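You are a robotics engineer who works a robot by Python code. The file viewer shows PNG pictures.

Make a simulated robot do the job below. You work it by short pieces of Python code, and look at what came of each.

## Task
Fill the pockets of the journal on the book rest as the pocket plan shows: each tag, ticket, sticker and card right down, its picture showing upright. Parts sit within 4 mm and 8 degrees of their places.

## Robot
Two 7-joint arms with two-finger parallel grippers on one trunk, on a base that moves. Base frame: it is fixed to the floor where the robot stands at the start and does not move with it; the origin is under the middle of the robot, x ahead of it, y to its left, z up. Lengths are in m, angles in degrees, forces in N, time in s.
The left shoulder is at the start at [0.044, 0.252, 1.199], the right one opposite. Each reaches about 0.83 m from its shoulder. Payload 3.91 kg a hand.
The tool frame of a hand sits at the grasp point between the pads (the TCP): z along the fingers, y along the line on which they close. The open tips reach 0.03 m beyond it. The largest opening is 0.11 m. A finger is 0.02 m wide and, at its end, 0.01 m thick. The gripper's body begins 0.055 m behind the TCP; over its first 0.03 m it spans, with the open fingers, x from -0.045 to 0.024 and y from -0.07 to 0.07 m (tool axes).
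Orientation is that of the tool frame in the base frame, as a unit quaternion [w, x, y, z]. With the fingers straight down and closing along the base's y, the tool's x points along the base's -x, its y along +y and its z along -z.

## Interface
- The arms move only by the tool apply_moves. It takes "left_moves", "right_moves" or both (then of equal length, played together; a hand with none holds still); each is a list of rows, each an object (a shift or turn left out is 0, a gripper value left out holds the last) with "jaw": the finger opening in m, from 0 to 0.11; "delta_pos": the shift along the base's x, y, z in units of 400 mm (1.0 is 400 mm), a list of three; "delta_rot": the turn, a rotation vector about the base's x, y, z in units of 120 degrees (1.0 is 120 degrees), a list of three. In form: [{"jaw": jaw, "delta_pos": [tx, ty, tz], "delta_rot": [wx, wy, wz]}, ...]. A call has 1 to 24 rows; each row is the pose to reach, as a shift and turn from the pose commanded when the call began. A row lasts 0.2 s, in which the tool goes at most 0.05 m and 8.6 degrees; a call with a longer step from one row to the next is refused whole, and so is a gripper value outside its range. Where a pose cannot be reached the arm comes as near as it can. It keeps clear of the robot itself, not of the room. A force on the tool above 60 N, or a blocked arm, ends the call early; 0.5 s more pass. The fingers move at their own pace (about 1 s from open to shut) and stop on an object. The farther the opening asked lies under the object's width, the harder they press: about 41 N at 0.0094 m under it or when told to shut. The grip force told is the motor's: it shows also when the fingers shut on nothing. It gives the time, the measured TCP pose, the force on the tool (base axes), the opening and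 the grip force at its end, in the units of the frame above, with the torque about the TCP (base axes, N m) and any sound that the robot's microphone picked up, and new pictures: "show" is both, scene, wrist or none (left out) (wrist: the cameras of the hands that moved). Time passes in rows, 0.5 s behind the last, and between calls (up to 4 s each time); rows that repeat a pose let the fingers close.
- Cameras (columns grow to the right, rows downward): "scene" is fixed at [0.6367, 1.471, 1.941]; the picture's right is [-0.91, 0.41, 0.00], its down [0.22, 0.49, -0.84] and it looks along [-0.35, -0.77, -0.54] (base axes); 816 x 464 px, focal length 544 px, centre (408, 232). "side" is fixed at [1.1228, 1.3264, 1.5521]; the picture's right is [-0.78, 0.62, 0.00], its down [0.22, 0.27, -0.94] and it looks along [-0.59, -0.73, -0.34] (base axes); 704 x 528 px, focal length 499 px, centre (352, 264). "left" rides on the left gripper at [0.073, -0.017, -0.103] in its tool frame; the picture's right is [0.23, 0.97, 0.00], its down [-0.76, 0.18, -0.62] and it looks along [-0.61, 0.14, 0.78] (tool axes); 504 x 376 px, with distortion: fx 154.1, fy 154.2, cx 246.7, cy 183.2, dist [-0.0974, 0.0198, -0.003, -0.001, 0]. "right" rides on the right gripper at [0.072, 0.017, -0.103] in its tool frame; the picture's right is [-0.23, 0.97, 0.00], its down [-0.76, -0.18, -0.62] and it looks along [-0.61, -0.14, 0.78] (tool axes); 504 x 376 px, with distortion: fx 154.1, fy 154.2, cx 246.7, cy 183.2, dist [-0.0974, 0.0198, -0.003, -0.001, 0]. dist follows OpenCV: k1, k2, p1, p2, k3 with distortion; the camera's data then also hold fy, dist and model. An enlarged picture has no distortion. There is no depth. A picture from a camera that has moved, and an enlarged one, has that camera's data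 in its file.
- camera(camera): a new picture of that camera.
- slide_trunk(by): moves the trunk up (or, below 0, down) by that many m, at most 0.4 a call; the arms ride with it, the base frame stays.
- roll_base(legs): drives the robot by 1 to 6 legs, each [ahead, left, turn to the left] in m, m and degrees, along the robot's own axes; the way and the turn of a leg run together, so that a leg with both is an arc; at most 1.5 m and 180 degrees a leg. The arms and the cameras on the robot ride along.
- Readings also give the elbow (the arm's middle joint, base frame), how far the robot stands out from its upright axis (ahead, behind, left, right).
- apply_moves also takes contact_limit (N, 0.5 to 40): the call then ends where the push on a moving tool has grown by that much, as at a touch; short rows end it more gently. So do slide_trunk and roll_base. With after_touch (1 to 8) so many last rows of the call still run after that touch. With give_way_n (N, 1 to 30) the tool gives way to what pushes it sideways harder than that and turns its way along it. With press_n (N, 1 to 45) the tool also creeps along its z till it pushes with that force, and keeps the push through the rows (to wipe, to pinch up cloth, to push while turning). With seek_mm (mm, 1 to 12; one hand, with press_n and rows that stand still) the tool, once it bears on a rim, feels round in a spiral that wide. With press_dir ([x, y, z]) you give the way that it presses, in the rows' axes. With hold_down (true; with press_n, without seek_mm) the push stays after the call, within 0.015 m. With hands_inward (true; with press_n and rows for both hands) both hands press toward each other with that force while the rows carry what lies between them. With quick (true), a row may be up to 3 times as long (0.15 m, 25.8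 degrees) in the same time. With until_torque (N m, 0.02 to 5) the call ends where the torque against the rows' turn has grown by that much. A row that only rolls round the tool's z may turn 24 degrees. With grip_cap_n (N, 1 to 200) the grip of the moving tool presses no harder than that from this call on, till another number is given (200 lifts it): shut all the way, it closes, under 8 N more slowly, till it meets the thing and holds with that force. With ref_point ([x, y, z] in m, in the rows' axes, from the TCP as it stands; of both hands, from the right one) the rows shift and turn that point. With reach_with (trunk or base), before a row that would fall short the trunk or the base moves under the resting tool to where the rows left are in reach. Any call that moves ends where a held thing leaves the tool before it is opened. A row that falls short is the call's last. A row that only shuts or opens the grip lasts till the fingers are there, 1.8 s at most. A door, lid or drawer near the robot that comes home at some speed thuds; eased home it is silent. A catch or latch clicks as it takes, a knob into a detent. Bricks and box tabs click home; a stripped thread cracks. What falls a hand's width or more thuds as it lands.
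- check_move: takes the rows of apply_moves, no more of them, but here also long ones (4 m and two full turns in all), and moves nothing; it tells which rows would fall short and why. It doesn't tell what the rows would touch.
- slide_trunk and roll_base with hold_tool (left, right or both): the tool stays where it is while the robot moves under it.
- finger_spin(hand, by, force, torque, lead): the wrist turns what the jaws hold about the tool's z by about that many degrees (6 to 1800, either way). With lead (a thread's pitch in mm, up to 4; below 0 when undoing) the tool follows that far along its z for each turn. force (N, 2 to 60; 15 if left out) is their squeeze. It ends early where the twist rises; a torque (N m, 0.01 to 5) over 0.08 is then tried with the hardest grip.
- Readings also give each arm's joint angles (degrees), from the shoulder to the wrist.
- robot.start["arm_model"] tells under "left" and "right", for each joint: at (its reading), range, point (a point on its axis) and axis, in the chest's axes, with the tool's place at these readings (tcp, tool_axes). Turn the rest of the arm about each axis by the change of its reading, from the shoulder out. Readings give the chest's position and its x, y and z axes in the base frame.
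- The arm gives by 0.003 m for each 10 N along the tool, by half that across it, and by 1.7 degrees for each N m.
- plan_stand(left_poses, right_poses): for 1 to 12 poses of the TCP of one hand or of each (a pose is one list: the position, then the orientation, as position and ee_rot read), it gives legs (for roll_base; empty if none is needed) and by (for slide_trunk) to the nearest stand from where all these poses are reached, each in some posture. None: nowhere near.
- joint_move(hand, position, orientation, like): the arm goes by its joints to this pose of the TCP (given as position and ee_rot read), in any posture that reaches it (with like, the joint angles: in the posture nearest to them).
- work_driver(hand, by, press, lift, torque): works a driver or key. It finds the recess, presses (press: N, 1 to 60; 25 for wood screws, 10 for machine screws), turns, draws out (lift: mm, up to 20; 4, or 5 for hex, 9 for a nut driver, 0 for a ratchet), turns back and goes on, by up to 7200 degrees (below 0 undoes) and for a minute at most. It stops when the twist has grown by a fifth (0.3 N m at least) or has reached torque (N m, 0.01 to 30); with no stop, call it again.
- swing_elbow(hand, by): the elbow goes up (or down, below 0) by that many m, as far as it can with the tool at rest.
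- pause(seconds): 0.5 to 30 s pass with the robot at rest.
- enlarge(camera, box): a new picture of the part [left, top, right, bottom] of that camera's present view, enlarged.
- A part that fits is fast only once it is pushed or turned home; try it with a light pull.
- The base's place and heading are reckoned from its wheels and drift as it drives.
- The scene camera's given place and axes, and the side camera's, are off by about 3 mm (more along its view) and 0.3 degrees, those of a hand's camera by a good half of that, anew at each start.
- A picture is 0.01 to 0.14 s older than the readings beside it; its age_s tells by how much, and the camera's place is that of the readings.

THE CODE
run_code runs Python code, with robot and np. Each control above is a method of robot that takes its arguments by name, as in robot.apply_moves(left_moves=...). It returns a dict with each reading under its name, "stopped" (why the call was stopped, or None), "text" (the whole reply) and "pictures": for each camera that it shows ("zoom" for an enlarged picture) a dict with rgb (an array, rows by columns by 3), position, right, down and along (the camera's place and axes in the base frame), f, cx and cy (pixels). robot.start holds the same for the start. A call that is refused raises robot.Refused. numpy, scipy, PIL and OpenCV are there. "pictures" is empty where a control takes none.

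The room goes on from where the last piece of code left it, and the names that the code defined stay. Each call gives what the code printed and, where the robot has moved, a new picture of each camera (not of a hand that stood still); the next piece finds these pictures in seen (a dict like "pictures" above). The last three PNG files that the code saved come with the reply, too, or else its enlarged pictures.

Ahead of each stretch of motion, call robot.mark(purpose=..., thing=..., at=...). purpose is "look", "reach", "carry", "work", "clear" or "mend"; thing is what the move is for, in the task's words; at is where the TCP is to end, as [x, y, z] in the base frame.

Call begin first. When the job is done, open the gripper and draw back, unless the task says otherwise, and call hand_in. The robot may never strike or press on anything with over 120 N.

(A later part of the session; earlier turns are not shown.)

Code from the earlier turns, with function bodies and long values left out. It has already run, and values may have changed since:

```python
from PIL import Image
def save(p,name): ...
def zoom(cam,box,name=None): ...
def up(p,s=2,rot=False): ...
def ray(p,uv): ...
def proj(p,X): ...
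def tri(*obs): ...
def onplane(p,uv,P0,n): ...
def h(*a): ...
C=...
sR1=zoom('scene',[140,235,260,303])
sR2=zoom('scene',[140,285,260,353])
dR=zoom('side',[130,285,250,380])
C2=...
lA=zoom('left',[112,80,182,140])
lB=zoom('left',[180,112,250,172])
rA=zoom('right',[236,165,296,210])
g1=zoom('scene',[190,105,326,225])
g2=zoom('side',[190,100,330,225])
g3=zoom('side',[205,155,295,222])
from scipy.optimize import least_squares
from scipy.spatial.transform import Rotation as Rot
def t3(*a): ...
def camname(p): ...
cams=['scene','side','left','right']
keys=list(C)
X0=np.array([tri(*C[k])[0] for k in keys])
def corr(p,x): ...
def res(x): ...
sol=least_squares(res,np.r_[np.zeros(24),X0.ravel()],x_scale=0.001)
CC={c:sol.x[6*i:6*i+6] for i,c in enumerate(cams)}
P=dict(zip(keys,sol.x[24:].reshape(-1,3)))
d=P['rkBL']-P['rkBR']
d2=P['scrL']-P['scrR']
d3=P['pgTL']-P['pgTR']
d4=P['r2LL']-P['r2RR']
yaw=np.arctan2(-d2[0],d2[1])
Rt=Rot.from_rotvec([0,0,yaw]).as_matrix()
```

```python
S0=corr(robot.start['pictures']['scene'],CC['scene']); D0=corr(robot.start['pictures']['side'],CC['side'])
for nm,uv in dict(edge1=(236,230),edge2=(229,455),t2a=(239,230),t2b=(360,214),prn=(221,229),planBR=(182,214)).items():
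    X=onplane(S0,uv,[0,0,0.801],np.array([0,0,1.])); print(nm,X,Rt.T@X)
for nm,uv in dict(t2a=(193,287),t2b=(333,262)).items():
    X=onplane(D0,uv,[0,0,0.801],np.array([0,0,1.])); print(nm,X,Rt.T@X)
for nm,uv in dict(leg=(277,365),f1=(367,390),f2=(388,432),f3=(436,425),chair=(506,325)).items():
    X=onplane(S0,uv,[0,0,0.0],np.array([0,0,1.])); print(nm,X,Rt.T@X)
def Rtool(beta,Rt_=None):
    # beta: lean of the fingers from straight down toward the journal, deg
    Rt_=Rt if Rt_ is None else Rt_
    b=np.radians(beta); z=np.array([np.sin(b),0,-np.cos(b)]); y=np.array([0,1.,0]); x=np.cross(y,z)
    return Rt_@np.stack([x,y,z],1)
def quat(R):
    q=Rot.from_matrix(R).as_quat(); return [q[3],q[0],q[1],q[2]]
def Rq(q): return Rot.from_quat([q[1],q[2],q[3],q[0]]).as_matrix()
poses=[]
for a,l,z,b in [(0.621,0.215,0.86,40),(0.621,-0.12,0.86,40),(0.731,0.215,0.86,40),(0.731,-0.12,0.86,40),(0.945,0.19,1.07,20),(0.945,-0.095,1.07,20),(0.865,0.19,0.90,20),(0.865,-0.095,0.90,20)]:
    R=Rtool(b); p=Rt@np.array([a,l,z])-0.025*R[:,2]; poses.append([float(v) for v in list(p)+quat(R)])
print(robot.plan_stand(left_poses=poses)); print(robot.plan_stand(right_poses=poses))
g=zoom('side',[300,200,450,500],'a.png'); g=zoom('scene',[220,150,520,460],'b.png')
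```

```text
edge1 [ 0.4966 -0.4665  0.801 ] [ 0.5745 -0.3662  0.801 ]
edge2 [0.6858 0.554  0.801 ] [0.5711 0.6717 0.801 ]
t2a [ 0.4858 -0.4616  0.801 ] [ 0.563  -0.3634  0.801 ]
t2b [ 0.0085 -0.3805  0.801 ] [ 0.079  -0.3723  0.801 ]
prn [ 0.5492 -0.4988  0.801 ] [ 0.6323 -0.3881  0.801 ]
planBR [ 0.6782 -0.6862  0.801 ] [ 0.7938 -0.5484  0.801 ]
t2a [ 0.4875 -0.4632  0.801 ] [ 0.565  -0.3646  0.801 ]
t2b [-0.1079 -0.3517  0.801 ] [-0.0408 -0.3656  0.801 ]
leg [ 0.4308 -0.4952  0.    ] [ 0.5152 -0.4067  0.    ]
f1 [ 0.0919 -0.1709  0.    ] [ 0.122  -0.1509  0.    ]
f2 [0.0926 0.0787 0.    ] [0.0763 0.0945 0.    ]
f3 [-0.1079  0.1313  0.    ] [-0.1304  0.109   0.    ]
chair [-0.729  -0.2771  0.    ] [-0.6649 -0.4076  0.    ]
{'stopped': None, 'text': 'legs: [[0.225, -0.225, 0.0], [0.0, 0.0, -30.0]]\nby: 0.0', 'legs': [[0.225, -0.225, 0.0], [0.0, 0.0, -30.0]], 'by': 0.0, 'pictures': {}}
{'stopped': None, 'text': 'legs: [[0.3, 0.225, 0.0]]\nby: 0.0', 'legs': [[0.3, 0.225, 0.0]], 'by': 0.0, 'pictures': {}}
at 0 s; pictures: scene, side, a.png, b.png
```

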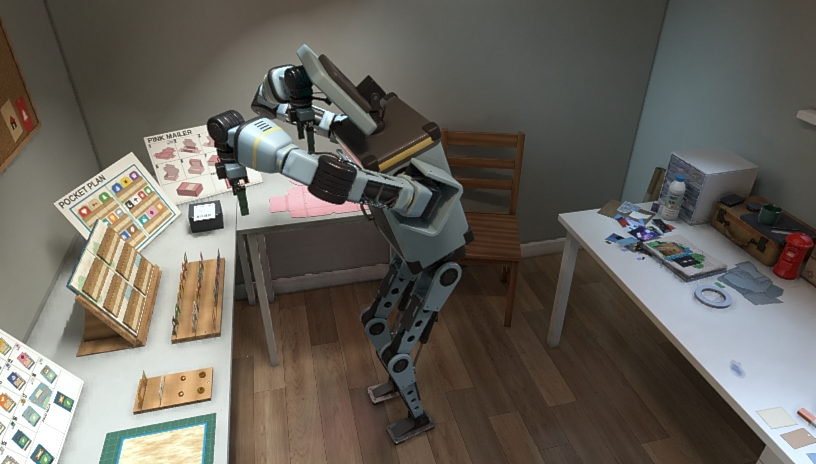

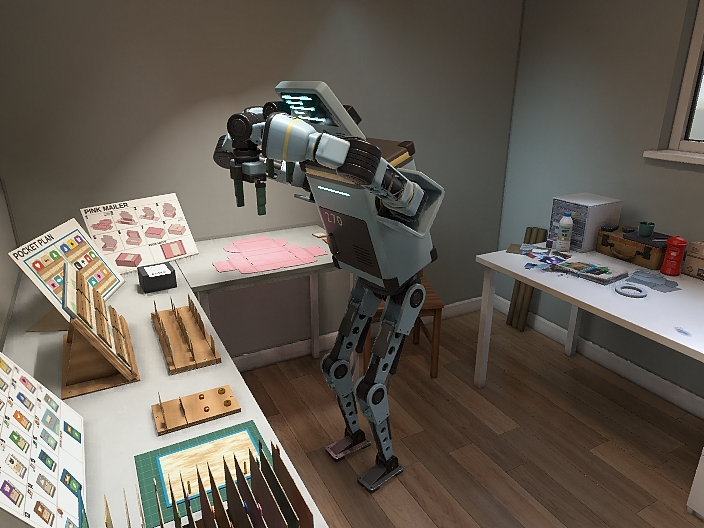

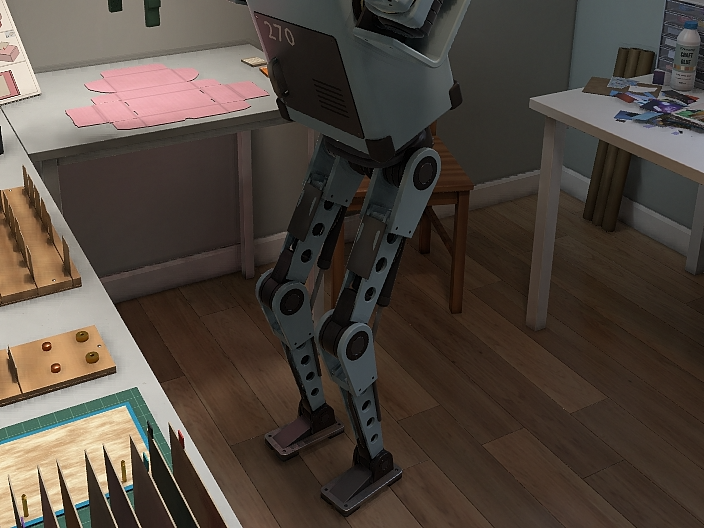

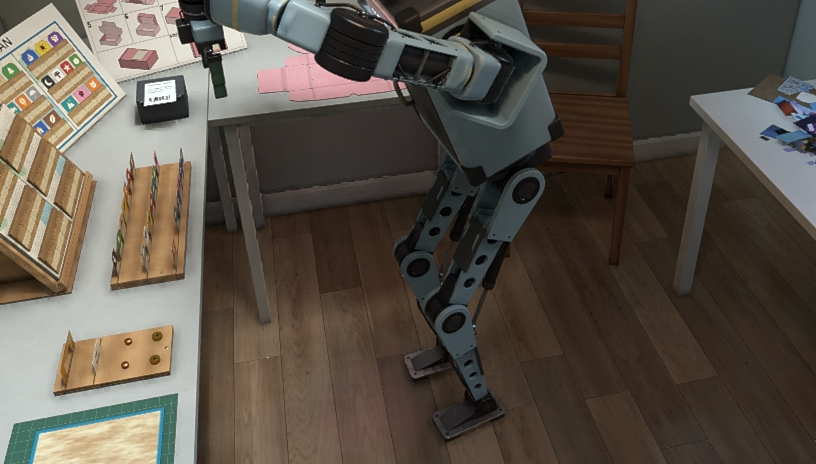

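```python
AM=robot.start['arm_model']
def fk(side,q):
    m=AM[side]; R=np.eye(3); t=np.zeros(3); pts=[]; axs=[]
    for i in range(7):
        ax=np.array(m['axis'][i]); ax=ax/np.linalg.norm(ax); pt=np.array(m['point'][i])
        pts.append(R@pt+t); axs.append(R@ax)
        Ri=Rot.from_rotvec(ax*np.radians(q[i]-m['at'][i])).as_matrix()
        t=R@(pt-Ri@pt)+t; R=R@Ri
    return R@np.array(m['tcp'])+t, R@np.array(m['tool_axes']).T, np.array(pts),np.array(axs)
cp0=np.array(robot.start['chest position']); cR0=np.array(robot.start['chest axes']).T
p,R,pts,_=fk('left',AM['left']['at']); print(cR0@p+cp0, cR0@R)
def ik(side,p,R,q0):
    rg=np.array(AM[side]['range']); mid=rg.mean(1); hf=(rg[:,1]-rg[:,0])/2
    def f(q):
        pp,RR,_,_=fk(side,q)
        return np.r_[(pp-p)*1000,np.degrees(Rot.from_matrix(RR@R.T).as_rotvec())*3,0.5*((q-mid)/hf)**3,0.002*(q-q0)]
    s=least_squares(f,np.clip(q0,rg[:,0]+1,rg[:,1]-1),bounds=(rg[:,0],rg[:,1]),max_nfev=60)
    return s.x,np.linalg.norm(s.fun[:6])
W=[(0.621,0.215,0.86,40),(0.621,-0.12,0.86,40),(0.731,0.215,0.86,40),(0.731,-0.12,0.86,40),(0.865,0.19,0.90,20),(0.865,-0.095,0.90,20),(0.945,0.19,1.07,20),(0.945,-0.095,1.07,20)]
def ev(side,a,l,hd,db=0):
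    Rb=Rt@Rot.from_rotvec([0,0,np.radians(hd)]).as_matrix(); pb=Rt@np.array([a,l,0])
    cR=Rb@cR0; cp=pb+Rb@cp0; q=np.array(AM[side]['at'],float)
    print(side,a,l,hd)
    for (aa,ll,z,b) in W:
        R=Rtool(b+db); p=Rt@np.array([aa,ll,z])-0.025*R[:,2]
        q,e=ik(side,cR.T@(p-cp),cR.T@R,q); _,_,pts,_=fk(side,q)
        print('  ',(aa,ll,z),np.round(q).astype(int),round(e,1),'elbow',np.round(Rt.T@(cR@pts[3]+cp),2),'d',round(np.linalg.norm(pts[5]-pts[1]),3))
ev('left',0.30,-0.08,0); ev('left',0.28,-0.08,-15); ev('right',0.30,0.2,0)
```

```text
[0.5144 0.1231 1.2517] [[-1.     -0.0011 -0.0005]
 [-0.0011  1.     -0.0005]
 [ 0.0005 -0.0005 -1.    ]]
left 0.3 -0.08 0
   (0.621, 0.215, 0.86) [ -11   16    8  144 -164   72 -172] 28.0 elbow [0.21 0.27 0.91] d 0.256
   (0.621, -0.12, 0.86) [  96   -5 -116  121 -145  104  -48] 0.0 elbow [0.66 0.12 1.11] d 0.367
   (0.731, 0.215, 0.86) [  69   71  -84  134 -163   65  -99] 0.0 elbow [0.45 0.48 1.11] d 0.307
   (0.731, -0.12, 0.86) [  98    3 -112  109 -146   90  -64] 0.0 elbow [0.67 0.16 1.12] d 0.421
   (0.865, 0.19, 0.9) [ 102   50  -96  100 -114   67 -124] 0.0 elbow [0.58 0.41 1.16] d 0.458
   (0.865, -0.095, 0.9) [ 105    7 -101   80 -112   73 -101] 0.0 elbow [0.68 0.18 1.17] d 0.529
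   (0.945, 0.19, 1.07) [ 119   40  -93   79  -96   79 -140] 0.0 elbow [0.62 0.36 1.24] d 0.532
   (0.945, -0.095, 1.07) [ 120    0  -95   55  -95   80 -124] 0.0 elbow [0.67 0.14 1.26] d 0.595
left 0.28 -0.08 -15
   (0.621, 0.215, 0.86) [ 120  122 -147  144 -164   38 -118] 49.5 elbow [0.31 0.47 1.15] d 0.256
   (0.621, -0.12, 0.86) [ 110   -2 -127  128 -133   98  -26] 0.0 elbow [0.7  0.03 1.18] d 0.336
   (0.731, 0.215, 0.86) [ 126   91 -147  139 -164   59  -89] 11.4 elbow [0.49 0.47 1.18] d 0.279
   (0.731, -0.12, 0.86) [ 108   14 -122  118 -140   88  -47] 0.0 elbow [0.72 0.12 1.17] d 0.382
   (0.865, 0.19, 0.9) [  96   72  -90  110 -116   67 -121] 0.0 elbow [0.59 0.42 1.17] d 0.417
   (0.865, -0.095, 0.9) [ 105   28 -101   94 -115   75  -94] 0.0 elbow [0.72 0.2  1.17] d 0.482
   (0.945, 0.19, 1.07) [ 118   63  -89   91 -100   84 -136] 0.0 elbow [0.63 0.38 1.23] d 0.49
   (0.945, -0.095, 1.07) [ 122   23  -97   74  -97   82 -114] 0.0 elbow [0.72 0.17 1.26] d 0.547
right 0.3 0.2 0
   (0.621, 0.215, 0.86) [ 106   -7 -124  125 -139   97  -37] 0.0 elbow [0.67 0.01 1.16] d 0.348
   (0.621, -0.12, 0.86) [ -15   30    9  144 -160   67 -161] 21.8 elbow [ 0.2  -0.22  0.95] d 0.256
   (0.731, 0.215, 0.86) [  91   10 -105  113 -152   94  -71] 0.0 elbow [ 0.66 -0.08  1.08] d 0.405
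   (0.731, -0.12, 0.86) [  65   74  -79  133 -162   60 -102] 0.0 elbow [ 0.43 -0.37  1.12] d 0.311
   (0.865, 0.19, 0.9) [ 104   11  -99   83 -115   74 -102] 0.0 elbow [ 0.67 -0.09  1.16] d 0.518
   (0.865, -0.095, 0.9) [ 101   53  -95  100 -113   66 -127] 0.0 elbow [ 0.57 -0.3   1.16] d 0.459
   (0.945, 0.19, 1.07) [ 120    4  -95   60  -95   80 -123] 0.0 elbow [ 0.67 -0.05  1.26] d 0.585
   (0.945, -0.095, 1.07) [ 119   42  -93   79  -96   79 -143] 0.0 elbow [ 0.61 -0.25  1.24] d 0.534
at 0 s; pictures: none, as the robot has not moved
```

```python
def ev2(side,a,l,hd,db=0,dz=0):
    Rb=Rt@Rot.from_rotvec([0,0,np.radians(hd)]).as_matrix(); pb=Rt@np.array([a,l,dz])
    cR=Rb@cR0; cp=pb+Rb@cp0; q=np.array([100,30,-100,100,-120,75,-100.]); rg=np.array(AM[side]['range']); ms=[];ds=[]
    for (aa,ll,z,b) in W:
        R=Rtool(b+db); p=Rt@np.array([aa,ll,z])-0.025*R[:,2]
        qq,e=ik(side,cR.T@(p-cp),cR.T@R,q); _,_,pts,_=fk(side,qq)
        ms.append(np.min(np.minimum(qq-rg[:,0],rg[:,1]-qq))-(100 if e>1 else 0)); ds.append(np.linalg.norm(pts[5]-pts[1]))
    return round(min(ms)),round(min(ds),3),round(max(ds),3)
for side,cands in (('left',[(a,l,hd) for a in(0.2,0.24,0.28) for l in(-0.1,0.0) for hd in(0,-15,15)]),('right',[(a,l,hd) for a in(0.2,0.24,0.28) for l in(0.15,0.3,0.4) for hd in(0,15)])):
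    for c in cands: print(side,c,ev2(side,*c),ev2(side,*c,db=-5))
```

```text
left (0.2, -0.1, 0) (-93, np.float64(0.302), np.float64(0.643)) (-100, np.float64(0.308), np.float64(0.643))
left (0.2, -0.1, -15) (-100, np.float64(0.263), np.float64(0.611)) (0, np.float64(0.264), np.float64(0.629))
left (0.2, -0.1, 15) (-100, np.float64(0.356), np.float64(0.642)) (-100, np.float64(0.364), np.float64(0.642))
left (0.2, 0.0, 0) (-100, np.float64(0.298), np.float64(0.643)) (-100, np.float64(0.303), np.float64(0.643))
left (0.2, 0.0, -15) (-100, np.float64(0.256), np.float64(0.643)) (-100, np.float64(0.256), np.float64(0.643))
left (0.2, 0.0, 15) (-100, np.float64(0.353), np.float64(0.643)) (-100, np.float64(0.361), np.float64(0.643))
left (0.24, -0.1, 0) (0, np.float64(0.272), np.float64(0.641)) (-94, np.float64(0.276), np.float64(0.643))
left (0.24, -0.1, -15) (-100, np.float64(0.256), np.float64(0.575)) (-100, np.float64(0.256), np.float64(0.592))
left (0.24, -0.1, 15) (-100, np.float64(0.323), np.float64(0.641)) (-100, np.float64(0.329), np.float64(0.642))
left (0.24, 0.0, 0) (-100, np.float64(0.268), np.float64(0.642)) (-100, np.float64(0.271), np.float64(0.643))
left (0.24, 0.0, -15) (-100, np.float64(0.256), np.float64(0.621)) (-100, np.float64(0.256), np.float64(0.637))
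left (0.24, 0.0, 15) (-100, np.float64(0.32), np.float64(0.643)) (-100, np.float64(0.326), np.float64(0.643))
left (0.28, -0.1, 0) (-100, np.float64(0.256), np.float64(0.604)) (-100, np.float64(0.256), np.float64(0.621))
left (0.28, -0.1, -15) (-100, np.float64(0.256), np.float64(0.539)) (-100, np.float64(0.256), np.float64(0.555))
left (0.28, -0.1, 15) (-100, np.float64(0.291), np.float64(0.636)) (-100, np.float64(0.296), np.float64(0.637))
left (0.28, 0.0, 0) (-100, np.float64(0.256), np.float64(0.641)) (-100, np.float64(0.256), np.float64(0.642))
left (0.28, 0.0, -15) (-100, np.float64(0.256), np.float64(0.588)) (-100, np.float64(0.256), np.float64(0.603))
left (0.28, 0.0, 15) (-100, np.float64(0.288), np.float64(0.622)) (-100, np.float64(0.293), np.float64(0.639))
right (0.2, 0.15, 0) (-100, np.float64(0.297), np.float64(0.643)) (-100, np.float64(0.302), np.float64(0.643))
right (0.2, 0.15, 15) (-100, np.float64(0.256), np.float64(0.63)) (-100, np.float64(0.256), np.float64(0.643))
right (0.2, 0.3, 0) (-100, np.float64(0.34), np.float64(0.643)) (-100, np.float64(0.345), np.float64(0.643))
right (0.2, 0.3, 15) (1, np.float64(0.288), np.float64(0.59)) (2, np.float64(0.29), np.float64(0.608))
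right (0.2, 0.4, 0) (-100, np.float64(0.303), np.float64(0.632)) (-100, np.float64(0.309), np.float64(0.643))
right (0.2, 0.4, 15) (-100, np.float64(0.256), np.float64(0.602)) (-100, np.float64(0.256), np.float64(0.609))
right (0.24, 0.15, 0) (-100, np.float64(0.267), np.float64(0.643)) (-97, np.float64(0.269), np.float64(0.643))
right (0.24, 0.15, 15) (-100, np.float64(0.256), np.float64(0.594)) (-100, np.float64(0.256), np.float64(0.611))
right (0.24, 0.3, 0) (0, np.float64(0.313), np.float64(0.608)) (-100, np.float64(0.316), np.float64(0.626))
right (0.24, 0.3, 15) (2, np.float64(0.265), np.float64(0.552)) (2, np.float64(0.266), np.float64(0.57))
right (0.24, 0.4, 0) (-100, np.float64(0.273), np.float64(0.612)) (-100, np.float64(0.277), np.float64(0.618))
right (0.24, 0.4, 15) (-100, np.float64(0.256), np.float64(0.582)) (-100, np.float64(0.256), np.float64(0.591))
right (0.28, 0.15, 0) (-100, np.float64(0.256), np.float64(0.624)) (-100, np.float64(0.256), np.float64(0.641))
right (0.28, 0.15, 15) (-100, np.float64(0.256), np.float64(0.559)) (-100, np.float64(0.256), np.float64(0.576))
right (0.28, 0.3, 0) (0, np.float64(0.289), np.float64(0.57)) (4, np.float64(0.291), np.float64(0.588))
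right (0.28, 0.3, 15) (-100, np.float64(0.256), np.float64(0.515)) (-100, np.float64(0.256), np.float64(0.532))
right (0.28, 0.4, 0) (-100, np.float64(0.256), np.float64(0.594)) (-100, np.float64(0.256), np.float64(0.602))
right (0.28, 0.4, 15) (-100, np.float64(0.256), np.float64(0.554)) (-100, np.float64(0.256), np.float64(0.569))
at 0 s; pictures: none, as the robot has not moved
```

```python
def ev3(side,a,l,hd,al=45,dz=0,tilt=None,show=False):
    Rb=Rt@Rot.from_rotvec([0,0,np.radians(hd)]).as_matrix(); pb=Rt@np.array([a,l,dz])
    c0=cR0 if tilt is None else Rot.from_rotvec([0,np.radians(tilt),0]).as_matrix()
    cR=Rb@c0; cp=pb+Rb@cp0; rg=np.array(AM[side]['range']); ms=[];ds=[]
    WW=[(0.621,ll,0.855,al) for ll in(0.215,0.103,0.047,-0.009,-0.12)]+[(0.621,0.047,0.90,al),(0.676,0.215,0.855,al),(0.676,0.047,0.855,al),(0.676,-0.12,0.855,al)]+[(0.875,ll,0.93,al-22) for ll in(0.19,-0.095)]+[(0.945,ll,1.06,al-22) for ll in(0.19,0.05,-0.095)]
    for (aa,ll,z,b) in WW:
        R=Rtool(b); p=Rt@np.array([aa,ll,z])-0.028*R[:,2]
        qq,e=ik(side,cR.T@(p-cp),cR.T@R,np.array([100,30,-100,100,-120,75,-100.])); _,_,pts,_=fk(side,qq)
        ms.append(np.min(np.minimum(qq-rg[:,0],rg[:,1]-qq))-(100 if e>1 else 0)); ds.append(np.linalg.norm(pts[5]-pts[1]))
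        if show: print('  ',(aa,ll,z),np.round(qq).astype(int),round(e,1),'elbow',np.round(Rt.T@(cR@pts[3]+cp),2),'d',round(ds[-1],3))
    return round(min(ms)),round(float(min(ds)),3),round(float(max(ds)),3)
print(ev3('right',0.22,0.32,0,show=True))
print(ev3('right',0.22,0.32,0,dz=0.05,show=True))
print(ev3('right',0.22,0.32,0,al=55,dz=0.05,show=True))
```

```text
(0.621, 0.215, 0.855) [ 103   23 -126  132 -162   92  -54] 0.0 elbow [ 0.58 -0.04  1.14] d 0.315
   (0.621, 0.103, 0.855) [ 120   33 -147  139 -164   78  -47] 15.6 elbow [ 0.55 -0.1   1.23] d 0.283
   (0.621, 0.047, 0.855) [   3   28   -4  139 -164   74 -157] 18.3 elbow [ 0.21 -0.09  0.91] d 0.282
   (0.621, -0.009, 0.855) [  -2   24    6  138 -164   71 -166] 0.1 elbow [ 0.18 -0.07  0.91] d 0.288
   (0.621, -0.12, 0.855) [ 129   99 -147  128 -164   35 -111] 4.3 elbow [ 0.24 -0.26  1.16] d 0.336
   (0.621, 0.047, 0.9) [  28   62  -35  144 -164   77 -117] 9.4 elbow [ 0.31 -0.22  1.03] d 0.256
   (0.676, 0.215, 0.855) [  96   29 -115  124 -162   86  -69] 0.0 elbow [ 0.56 -0.07  1.12] d 0.352
   (0.676, 0.047, 0.855) [  44   61  -53  131 -164   69 -113] 10.3 elbow [ 0.36 -0.21  1.04] d 0.323
   (0.676, -0.12, 0.855) [  51   87  -67  120 -164   35 -105] 0.0 elbow [ 0.3  -0.26  1.17] d 0.371
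   (0.875, 0.19, 0.93) [ 107   23  -98   75 -110   67 -122] 0.0 elbow [ 0.58 -0.03  1.18] d 0.544
   (0.875, -0.095, 0.93) [ 103   51  -91   72 -101   61 -157] 0.0 elbow [ 0.49 -0.17  1.17] d 0.554
   (0.945, 0.19, 1.06) [ 117   11  -93   47  -98   75 -142] 0.0 elbow [0.59 0.03 1.24] d 0.611
   (0.945, 0.05, 1.06) [ 116   27  -92   54  -97   74 -153] 0.0 elbow [ 0.57 -0.06  1.23] d 0.599
   (0.945, -0.095, 1.06) [ 117   36  -93   43  -90   72 -172] 1.9 elbow [ 0.55 -0.1   1.23] d 0.618
(-100, 0.256, 0.618)
   (0.621, 0.215, 0.855) [ 103   16 -137  126 -164   87  -44] 0.0 elbow [ 0.59 -0.    1.19] d 0.347
   (0.621, 0.103, 0.855) [ 113   29 -147  131 -164   78  -45] 25.1 elbow [ 0.57 -0.08  1.24] d 0.32
   (0.621, 0.047, 0.855) [  -2   16    1  132 -164   64 -172] 21.5 elbow [ 0.17 -0.03  0.94] d 0.318
   (0.621, -0.009, 0.855) [  -4   19    6  130 -164   62 -172] 3.8 elbow [ 0.17 -0.04  0.95] d 0.324
   (0.621, -0.12, 0.855) [ -17   58    7  122 -157   39 -142] 0.0 elbow [ 0.19 -0.22  1.09] d 0.366
   (0.621, 0.047, 0.9) [   1   21    0  138 -164   73 -166] 18.9 elbow [ 0.19 -0.05  0.94] d 0.285
   (0.676, 0.215, 0.855) [ 101   22 -129  118 -164   79  -56] 0.0 elbow [ 0.58 -0.03  1.18] d 0.382
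   (0.676, 0.047, 0.855) [  13   35  -15  124 -164   65 -149] 20.0 elbow [ 0.26 -0.12  0.97] d 0.356
   (0.676, -0.12, 0.855) [   5   69  -16  114 -159   37 -128] 0.0 elbow [ 0.26 -0.24  1.12] d 0.399
   (0.875, 0.19, 0.93) [ 102   21 -100   72 -113   63 -121] 0.0 elbow [ 0.58 -0.03  1.2 ] d 0.552
   (0.875, -0.095, 0.93) [  98   50  -93   69 -102   55 -157] 0.0 elbow [ 0.5  -0.17  1.2 ] d 0.562
   (0.945, 0.19, 1.06) [ 112   12  -94   49 -100   71 -141] 0.0 elbow [0.6  0.03 1.26] d 0.608
   (0.945, 0.05, 1.06) [ 112   28  -92   55  -99   70 -151] 0.0 elbow [ 0.57 -0.06  1.26] d 0.596
   (0.945, -0.095, 1.06) [ 112   36  -94   43  -90   67 -172] 0.2 elbow [ 0.55 -0.1   1.26] d 0.617
(-100, 0.285, 0.617)
   (0.621, 0.215, 0.855) [ 106    3 -147  124 -164   95  -29] 5.7 elbow [0.6  0.07 1.2 ] d 0.356
   (0.621, 0.103, 0.855) [ 108   21 -147  129 -164   91  -38] 43.5 elbow [ 0.58 -0.04  1.22] d 0.328
   (0.621, 0.047, 0.855) [ 111   34 -147  131 -164   84  -48] 60.8 elbow [ 0.55 -0.1   1.23] d 0.322
   (0.621, -0.009, 0.855) [ -10   20    7  128 -164   44 -172] 8.5 elbow [ 0.14 -0.05  0.96] d 0.334
   (0.621, -0.12, 0.855) [ 124   97 -147  121 -164   21 -111] 50.0 elbow [ 0.25 -0.27  1.22] d 0.37
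   (0.621, 0.047, 0.9) [  -7   16    4  137 -164   56 -172] 23.4 elbow [ 0.15 -0.03  0.95] d 0.29
   (0.676, 0.215, 0.855) [ 110    5 -147  117 -164   85  -32] 4.4 elbow [0.6  0.05 1.22] d 0.387
   (0.676, 0.047, 0.855) [   3   18   -1  123 -164   50 -172] 24.9 elbow [ 0.2  -0.03  0.94] d 0.36
   (0.676, -0.12, 0.855) [  -5   49    2  113 -161   32 -148] 0.0 elbow [ 0.2  -0.18  1.04] d 0.402
   (0.875, 0.19, 0.93) [ 102   25 -102   81 -127   59 -108] 0.0 elbow [ 0.58 -0.04  1.2 ] d 0.525
   (0.875, -0.095, 0.93) [  98   55  -96   78 -112   44 -146] 0.0 elbow [ 0.48 -0.19  1.2 ] d 0.536
   (0.945, 0.19, 1.06) [ 113   18  -97   64 -110   64 -128] 0.0 elbow [ 0.59 -0.01  1.26] d 0.575
   (0.945, 0.05, 1.06) [ 112   35  -95   69 -108   61 -140] 0.0 elbow [ 0.56 -0.1   1.26] d 0.562
   (0.945, -0.095, 1.06) [ 109   45  -90   60 -100   58 -162] 0.0 elbow [ 0.52 -0.15  1.25] d 0.585
(-100, 0.29, 0.585)
at 0 s; pictures: none, as the robot has not moved
```

```python
def ev4(side,a,l,hd,al=45,dz=0,show=False,q0=np.array([80,45,-80,100,50,-70,60.])):
    Rb=Rt@Rot.from_rotvec([0,0,np.radians(hd)]).as_matrix(); pb=Rt@np.array([a,l,dz])
    cR=Rb@cR0; cp=pb+Rb@cp0; rg=np.array(AM[side]['range']); ms=[];ds=[]
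    WW=[(0.621,ll,0.855,al) for ll in(0.215,0.103,0.047,-0.009,-0.12)]+[(0.621,0.047,0.90,al),(0.676,0.215,0.855,al),(0.676,0.047,0.855,al),(0.676,-0.12,0.855,al)]+[(0.875,ll,0.93,al-22) for ll in(0.19,-0.095)]+[(0.945,ll,1.06,al-22) for ll in(0.19,0.05,-0.095)]
    for (aa,ll,z,b) in WW:
        R=Rtool(b); p=Rt@np.array([aa,ll,z])-0.028*R[:,2]
        qq,e=ik(side,cR.T@(p-cp),cR.T@R,q0); _,_,pts,_=fk(side,qq)
        ms.append(np.min(np.minimum(qq-rg[:,0],rg[:,1]-qq))-(100 if e>1 else 0)); ds.append(np.linalg.norm(pts[5]-pts[1]))
        if show: print('  ',(aa,ll,z),np.round(qq).astype(int),round(e,1),'elbow',np.round(Rt.T@(cR@pts[3]+cp),2),'d',round(ds[-1],3))
    return round(min(ms)),round(float(min(ds)),3),round(float(max(ds)),3)
print(ev4('right',0.22,0.32,0,show=True))
print(ev4('right',0.21,0.32,0,al=40,show=True))
print(ev4('left',0.21,-0.1,-10,show=True))
for al in (30,35):
  for c in[(0.24,0.3,0),(0.26,0.3,0),(0.22,0.35,0),(0.24,0.35,0)]: print(al,c,ev3('right',*c,al=al))
```

```text
(0.621, 0.215, 0.855) [ 61  34 -84 132  -1 -98  85] 0.0 elbow [ 0.46 -0.09  0.98] d 0.315
   (0.621, 0.103, 0.855) [ 46  55 -68 139   0 -82  77] 0.0 elbow [ 0.37 -0.19  1.01] d 0.28
   (0.621, 0.047, 0.855) [ 47  68 -68 140   2 -71  81] 0.0 elbow [ 0.34 -0.23  1.07] d 0.278
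   (0.621, -0.009, 0.855) [ 45  79 -67 138   3 -58  84] 0.0 elbow [ 0.32 -0.25  1.12] d 0.288
   (0.621, -0.12, 0.855) [ 52  94 -77 128   2 -34  89] 0.0 elbow [ 0.27 -0.27  1.2 ] d 0.335
   (0.621, 0.047, 0.9) [ 45  69 -59 144  11 -75  76] 6.0 elbow [ 0.34 -0.23  1.08] d 0.256
   (0.676, 0.215, 0.855) [ 68  34 -85 124   6 -91  86] 0.0 elbow [ 0.49 -0.09  1.01] d 0.352
   (0.676, 0.047, 0.855) [ 53  63 -67 131  10 -68  76] 0.0 elbow [ 0.37 -0.22  1.06] d 0.321
   (0.676, -0.12, 0.855) [ 53  87 -69 120  16 -35  75] 0.0 elbow [ 0.3  -0.26  1.17] d 0.371
   (0.875, 0.19, 0.93) [ 98  23 -84  75  61 -75  55] 0.0 elbow [ 0.58 -0.03  1.14] d 0.544
   (0.875, -0.095, 0.93) [ 91  50 -71  72  69 -69  21] 0.0 elbow [ 0.49 -0.17  1.13] d 0.554
   (0.945, 0.19, 1.06) [111  10 -78  47  69 -81  36] 0.0 elbow [0.6  0.04 1.21] d 0.611
   (0.945, 0.05, 1.06) [107  26 -70  54  66 -83  25] 0.0 elbow [ 0.58 -0.05  1.19] d 0.599
   (0.945, -0.095, 1.06) [106  33 -61  41  65 -82   4] 0.0 elbow [ 0.56 -0.09  1.19] d 0.62
(-100, 0.256, 0.62)
   (0.621, 0.215, 0.855) [ 66  34 -85 130  10 -97  87] 0.0 elbow [ 0.47 -0.09  1.  ] d 0.323
   (0.621, 0.103, 0.855) [ 57  56 -73 137  11 -82  79] 0.0 elbow [ 0.39 -0.19  1.04] d 0.29
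   (0.621, 0.047, 0.855) [ 53  67 -69 138  13 -72  78] 0.0 elbow [ 0.35 -0.23  1.07] d 0.288
   (0.621, -0.009, 0.855) [ 51  77 -68 136  15 -60  77] 0.0 elbow [ 0.32 -0.25  1.12] d 0.298
   (0.621, -0.12, 0.855) [ 54  93 -73 126  20 -35  74] 0.0 elbow [ 0.27 -0.27  1.19] d 0.343
   (0.621, 0.047, 0.9) [ 62  70 -72 143  21 -75  78] 0.0 elbow [ 0.36 -0.23  1.1 ] d 0.263
   (0.676, 0.215, 0.855) [ 73  33 -86 122  16 -90  86] 0.0 elbow [ 0.49 -0.09  1.03] d 0.364
   (0.676, 0.047, 0.855) [ 60  62 -70 128  19 -69  73] 0.0 elbow [ 0.38 -0.21  1.07] d 0.333
   (0.676, -0.12, 0.855) [ 49  84 -60 118  32 -38  61] 0.0 elbow [ 0.3  -0.26  1.16] d 0.382
   (0.875, 0.19, 0.93) [100  19 -84  66  67 -77  48] 0.0 elbow [ 0.57 -0.01  1.15] d 0.57
   (0.875, -0.095, 0.93) [ 93  45 -70  62  71 -74  16] 0.0 elbow [ 0.5  -0.15  1.14] d 0.58
   (0.945, 0.19, 1.06) [113   0 -75  24  71 -82  23] 0.0 elbow [0.59 0.1  1.23] d 0.639
   (0.945, 0.05, 1.06) [109  18 -67  36  66 -85  16] 0.0 elbow [ 0.58 -0.01  1.21] d 0.627
   (0.945, -0.095, 1.06) [112  18 -39  11  43 -82 -11] 3.1 elbow [ 0.58 -0.02  1.23] d 0.643
(-91, 0.263, 0.643)
   (0.621, 0.215, 0.855) [ 42  89 -74 142  -6 -61 101] 0.0 elbow [0.38 0.46 1.17] d 0.266
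   (0.621, 0.103, 0.855) [ 39  63 -65 144  -4 -85  87] 0.0 elbow [0.42 0.41 1.04] d 0.257
   (0.621, 0.047, 0.855) [ 44  50 -69 141  -5 -95  84] 0.0 elbow [0.44 0.35 0.99] d 0.271
   (0.621, -0.009, 0.855) [  43   37  -68  136   -9 -102   78] 0.0 elbow [0.45 0.29 0.94] d 0.295
   (0.621, -0.12, 0.855) [  74   19  -96  122    9 -109  104] 0.0 elbow [0.57 0.17 1.01] d 0.364
   (0.621, 0.047, 0.9) [ 121   30 -143  144   23  -90  141] 13.1 elbow [0.61 0.24 1.23] d 0.256
   (0.676, 0.215, 0.855) [ 47  84 -69 135   4 -57  92] 0.0 elbow [0.39 0.46 1.15] d 0.304
   (0.676, 0.047, 0.855) [ 53  51 -70 134   3 -89  84] 0.0 elbow [0.47 0.35 1.01] d 0.308
   (0.676, -0.12, 0.855) [  82   21  -98  116   16 -100  106] 0.0 elbow [0.59 0.18 1.05] d 0.392
   (0.875, 0.19, 0.93) [ 91  57 -75  89  65 -72  43] 0.0 elbow [0.54 0.37 1.14] d 0.5
   (0.875, -0.095, 0.93) [100  20 -86  73  60 -78  66] 0.0 elbow [0.63 0.17 1.15] d 0.55
   (0.945, 0.19, 1.06) [103  45 -65  67  66 -86  28] 0.0 elbow [0.59 0.31 1.18] d 0.568
   (0.945, 0.05, 1.06) [104  30 -67  65  62 -88  40] 0.0 elbow [0.62 0.23 1.18] d 0.573
   (0.945, -0.095, 1.06) [112   9 -81  46  68 -83  47] 0.0 elbow [0.63 0.11 1.22] d 0.612
(-100, 0.256, 0.612)
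30 (0.24, 0.3, 0) (-100, 0.256, 0.643)
30 (0.26, 0.3, 0) (-100, 0.256, 0.631)
30 (0.22, 0.35, 0) (-100, 0.276, 0.643)
30 (0.24, 0.35, 0) (-100, 0.258, 0.641)
35 (0.24, 0.3, 0) (-100, 0.256, 0.632)
35 (0.26, 0.3, 0) (-100, 0.256, 0.613)
35 (0.22, 0.35, 0) (-100, 0.266, 0.642)
35 (0.24, 0.35, 0) (-100, 0.256, 0.623)
at 0 s; pictures: none, as the robot has not moved
```

```python
robot.mark(purpose='reach',thing='parts in the rack',at=[0.254,-0.156,1.304])
r=robot.slide_trunk(by=0.04); print(r['text'])
```

```text
clock: 1.1
left_position: [0.5152, 0.1227, 1.2893]
left_ee_rot: [0.0, 0.001, 1.0, -0.001]
left_contact_force: [0.4, 0.3, -0.4]
left_wrist_torque: [-0.03, 0.02, -0.01]
left_width: 0.1097
left_gripper_force: 0.0
left_joint angles: [120.1, 18.8, -77.3, 68.2, -79.6, 113.3, -126.4]
left_elbow: [0.3225, 0.3333, 1.3514]
right_position: [0.2555, -0.1571, 1.3042]
right_ee_rot: [0.0, 0.001, 1.0, 0.0]
right_contact_force: [0.1, 0.0, 0.1]
right_wrist_torque: [-0.02, 0.0, 0.05]
right_width: 0.1098
right_gripper_force: 0.1
right_joint angles: [119.2, 35.8, -56.5, 123.4, -50.4, 115.3, -78.7]
right_elbow: [0.2856, -0.4264, 1.3461]
trunk travel left (down, up): [-0.496, 0.018]
robot x, y, heading: [0.004, -0.0014, -0.4]
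stands out: [0.567, 0.28, 0.407, 0.502]
chest position: [-0.0007, 0.0009, 1.2472]
chest axes: [[0.9795, 0.0, -0.2016], [0.0, 1.0, -0.0001], [0.2016, 0.0001, 0.9795]]
at 1 s; pictures: scene, right, left, side
```

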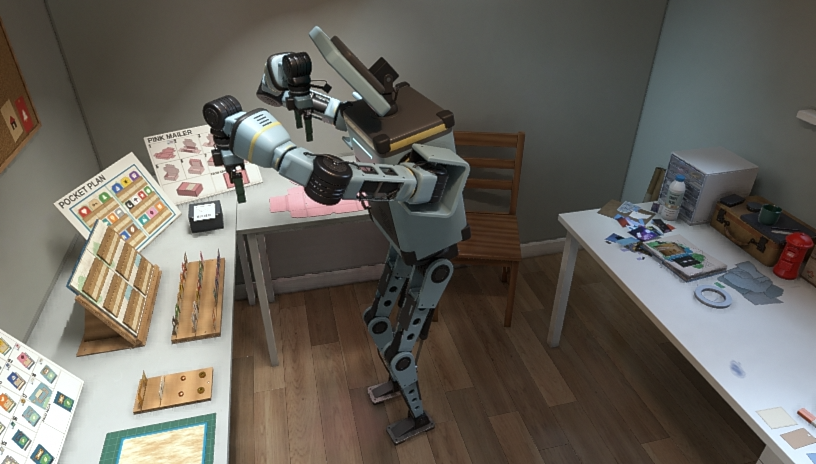

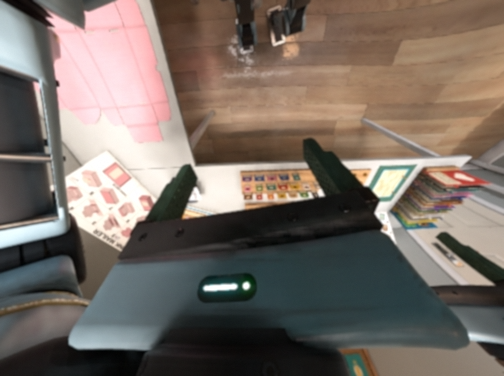

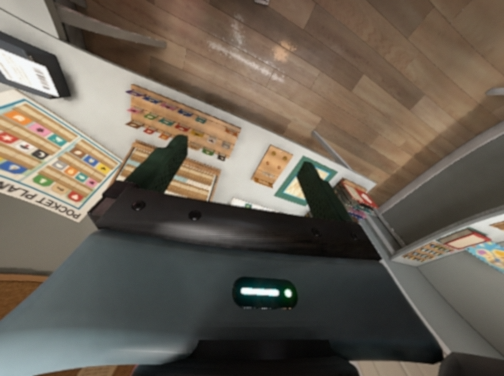

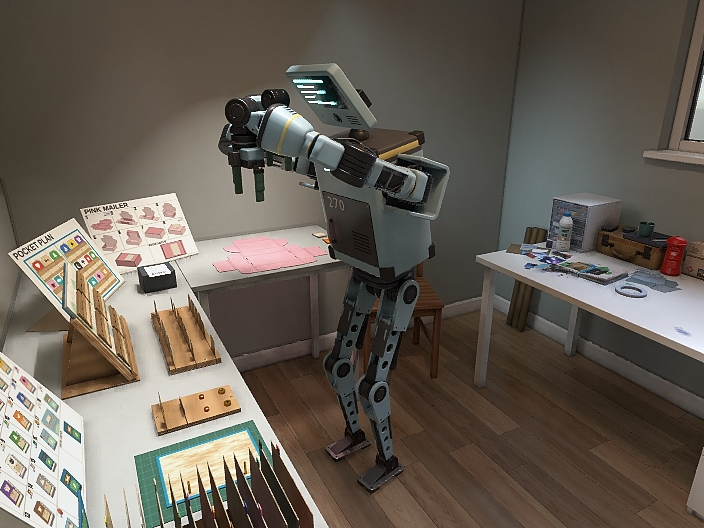

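```python
cp0=np.array(r['chest position'])-np.array([0.004,-0.0014,0]); cR0=np.array(r['chest axes']).T
print(ev4('right',0.245,0.30,0,al=45,show=True))
print(ev3('right',0.245,0.30,0,al=45,show=False))
# ready pose, relative to the base
Rr=Rtool(45,np.eye(3)); tip=np.array([0.63-0.245,0.19-0.30,0.94]); pr=tip-0.03*Rr[:,2]
q,e=ik('right',cR0.T@(pr-cp0),cR0.T@Rr,np.array([60,35,-80,130,0,-95,85.])); print(q,e,pr)
```

```text
(0.621, 0.215, 0.855) [ 36  28 -73 124 -11 -92  74] 0.0 elbow [ 0.4  -0.08  0.97] d 0.353
   (0.621, 0.103, 0.855) [ 35  50 -70 132  -6 -79  78] 0.0 elbow [ 0.36 -0.19  1.03] d 0.317
   (0.621, 0.047, 0.855) [ 33  61 -67 133  -4 -69  80] 0.0 elbow [ 0.34 -0.23  1.07] d 0.312
   (0.621, -0.009, 0.855) [ 33  71 -67 132  -2 -59  84] 0.0 elbow [ 0.32 -0.26  1.12] d 0.318
   (0.621, -0.12, 0.855) [ 36  87 -73 124  -5 -37  93] 0.0 elbow [ 0.29 -0.28  1.2 ] d 0.356
   (0.621, 0.047, 0.9) [ 44  64 -73 139   3 -74  82] 0.0 elbow [ 0.36 -0.24  1.1 ] d 0.28
   (0.676, 0.215, 0.855) [ 51  29 -81 117  -1 -87  82] 0.0 elbow [ 0.46 -0.09  1.01] d 0.388
   (0.676, 0.047, 0.855) [ 41  57 -67 125   4 -66  77] 0.0 elbow [ 0.37 -0.21  1.07] d 0.351
   (0.676, -0.12, 0.855) [ 40  80 -68 116   9 -36  79] 0.0 elbow [ 0.31 -0.27  1.17] d 0.39
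   (0.875, 0.19, 0.93) [ 85  19 -83  70  56 -72  54] 0.0 elbow [ 0.57 -0.03  1.16] d 0.559
   (0.875, -0.095, 0.93) [ 79  47 -71  69  67 -65  22] 0.0 elbow [ 0.49 -0.17  1.16] d 0.561
   (0.945, 0.19, 1.06) [100   8 -80  44  68 -77  37] 0.0 elbow [0.59 0.04 1.24] d 0.616
   (0.945, 0.05, 1.06) [ 95  24 -71  53  65 -79  27] 0.0 elbow [ 0.57 -0.06  1.22] d 0.6
   (0.945, -0.095, 1.06) [ 97  33 -72  43  72 -75   8] 0.0 elbow [ 0.55 -0.11  1.23] d 0.618
(5, 0.28, 0.618)
(-100, 0.284, 0.618)
[  57.979    34.6893  -81.0328  136.1527    6.5708 -101.889    83.9476] 0.0020409420733550907 [ 0.3638 -0.11    0.9612]
at 1 s; pictures: none, as the robot has not moved
```

```python
tip=np.array([0.621-0.245,0.215-0.30,0.955]); pr=tip-0.03*Rr[:,2]
q,e=ik('right',cR0.T@(pr-cp0),cR0.T@Rr,np.array([60,35,-80,130,0,-95,85.])); print(q,e)
Rb0=Rot.from_rotvec([0,0,np.radians(-0.4)]).as_matrix(); pb0=np.array([0.004,-0.0014,0])
pw=pb0+Rb0@pr
robot.mark(purpose='reach',thing='cat card',at=[float(v) for v in pw])
r=robot.joint_move(hand='right',position=[float(v) for v in pw],orientation=[float(v) for v in quat(Rb0@Rr)],like=[float(v) for v in q]); print(r['text'])
def rows_from(p0,R0,pl,jaw=None):
    out=[]
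    for it in pl:
        p,R=it[0],it[1]; j=it[2] if len(it)>2 else jaw
        d={'delta_pos':[float(v) for v in (p-p0)/0.4],'delta_rot':[float(v) for v in np.degrees(Rot.from_matrix(R@R0.T).as_rotvec())/120]}
        if j is not None: d['jaw']=float(j)
        out.append(d)
    return out
def virt(a,l,z,b,ba=0.245,bl=0.30):
    R=Rb0@Rtool(b,np.eye(3)); return pb0+Rb0@np.array([a-ba,l-bl,z])-0.03*R[:,2],R
seq=[(0.621,0.215,0.855,45),(0.64,0.2,0.94,40),(0.875,-0.095,0.95,23),(0.621,0.047,0.90,45),(0.621,0.047,0.855,45),(0.64,0.047,0.94,40),(0.945,0.02,1.07,23),(0.945,-0.095,1.07,23),(0.621,-0.12,0.90,45),(0.621,-0.12,0.855,45),(0.7,0.0,0.95,35),(0.945,0.19,1.07,23)]
print(robot.check_move(right_moves=rows_from(pw,Rb0@Rr,[virt(*s) for s in seq]))['text'])
```

```text
[  74.8621   29.3293  -95.6293  136.2823   15.9612 -104.9081   99.2971] 0.007705672987338291
clock: 7.5
left_position: [0.5133, 0.124, 1.2917]
left_ee_rot: [0.0, 0.001, 1.0, -0.001]
left_contact_force: [-0.3, 0.2, -0.1]
left_wrist_torque: [0.03, 0.01, 0.01]
left_width: 0.1097
left_gripper_force: 0.1
left_joint angles: [120.5, 18.8, -77.2, 68.1, -79.5, 113.6, -126.4]
left_elbow: [0.3225, 0.3333, 1.3514]
right_position: [0.3574, -0.0904, 0.9773]
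right_ee_rot: [0.385, 0.004, 0.923, -0.001]
right_contact_force: [0.3, 0.4, -0.5]
right_wrist_torque: [0.03, 0.0, 0.0]
right_width: 0.1098
right_gripper_force: 0.0
right_joint angles: [70.8, 29.7, -91.9, 136.8, 13.5, -106.4, 95.8]
right_elbow: [0.2787, -0.3888, 1.0848]
trunk travel left (down, up): [-0.496, 0.018]
robot x, y, heading: [0.0039, -0.0014, -0.4]
stands out: [0.566, 0.28, 0.407, 0.452]
chest position: [-0.0002, 0.0006, 1.2454]
chest axes: [[0.9789, 0.0, -0.2044], [0.0, 1.0, 0.0001], [0.2044, -0.0001, 0.9789]]
every row is in reach
at 8 s; pictures: scene, right, side
```

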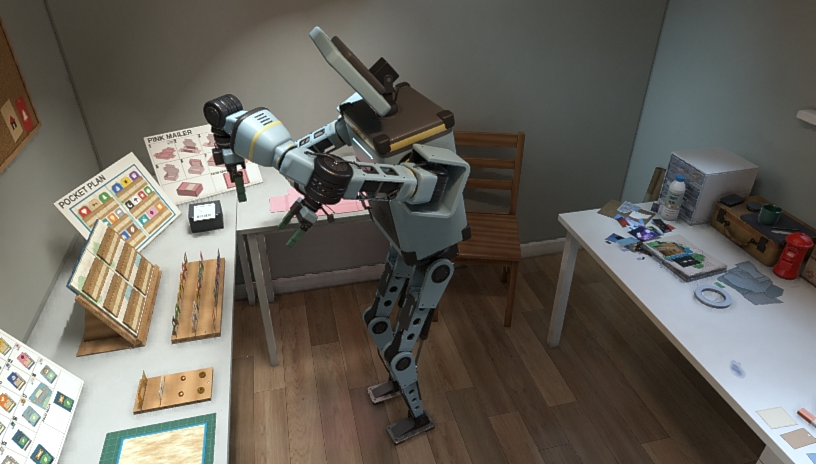

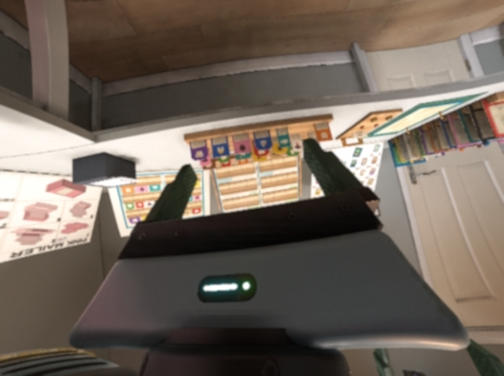

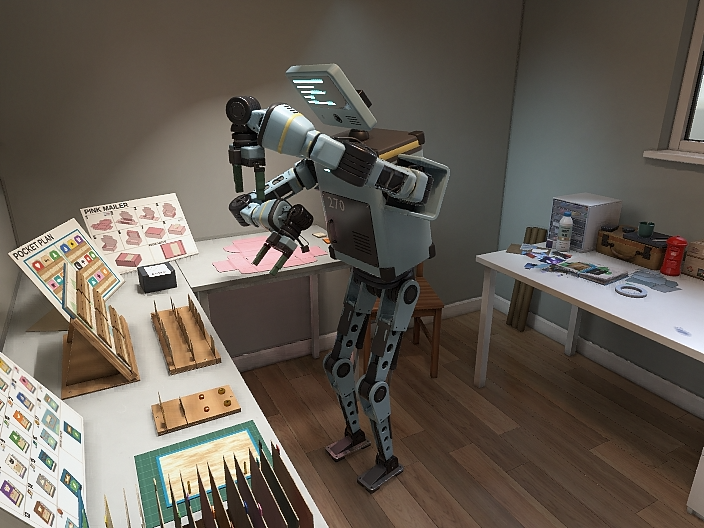

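```python
st0=r
rJ1=zoom('right',[205,155,265,215]); rJ2=zoom('right',[250,150,310,210])
Image.fromarray(up(rJ1,3)).save('a.png');Image.fromarray(up(rJ2,3)).save('b.png')
tgt=Rt@np.array([0.245,0.30,0]); dd=Rb0.T@(tgt-pb0); turn=np.degrees(yaw)+0.4
print(tgt,dd,turn)
# an arc with constant body velocity that ends there
th=np.radians(turn); V=np.array([[np.sin(th),-(1-np.cos(th))],[1-np.cos(th),np.sin(th)]])/th
leg=np.linalg.solve(V,dd[:2]); print(leg)
end=Rt@(np.array([0.245,0.30,0])+pr)
robot.mark(purpose='reach',thing='cat card',at=[float(v) for v in end])
r=robot.roll_base(legs=[[float(leg[0]),float(leg[1]),float(turn)]]); print(r['text'])
```

```text
[0.2964 0.2493 0.    ] [0.2907 0.2527 0.    ] -10.297627507877214
[0.2672 0.2782]
clock: 10.9
left_position: [0.8178, 0.288, 1.2907]
left_ee_rot: [-0.001, 0.085, 0.996, 0.0]
left_contact_force: [0.0, 0.6, -0.2]
left_wrist_torque: [-0.01, -0.02, -0.04]
left_width: 0.1097
left_gripper_force: 0.1
left_joint angles: [120.5, 18.7, -77.2, 68.1, -79.4, 113.6, -126.4]
left_elbow: [0.6686, 0.5257, 1.3532]
right_position: [0.6292, 0.1044, 0.9758]
right_ee_rot: [0.383, 0.081, 0.92, -0.034]
right_contact_force: [-0.1, -0.3, -0.4]
right_wrist_torque: [0.01, 0.03, 0.0]
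right_width: 0.1098
right_gripper_force: 0.0
right_joint angles: [70.8, 29.7, -91.9, 136.6, 13.4, -106.2, 95.7]
right_elbow: [0.4974, -0.1809, 1.0868]
trunk travel left (down, up): [-0.495, 0.019]
robot x, y, heading: [0.2918, 0.2534, -9.7]
stands out: [0.566, 0.28, 0.407, 0.452]
chest position: [0.2911, 0.2535, 1.2464]
chest axes: [[0.9648, -0.1652, -0.2047], [0.1688, 0.9857, -0.0002], [0.2018, -0.0343, 0.9788]]
at 11 s; pictures: scene, right, left, side, a.png, b.png
```

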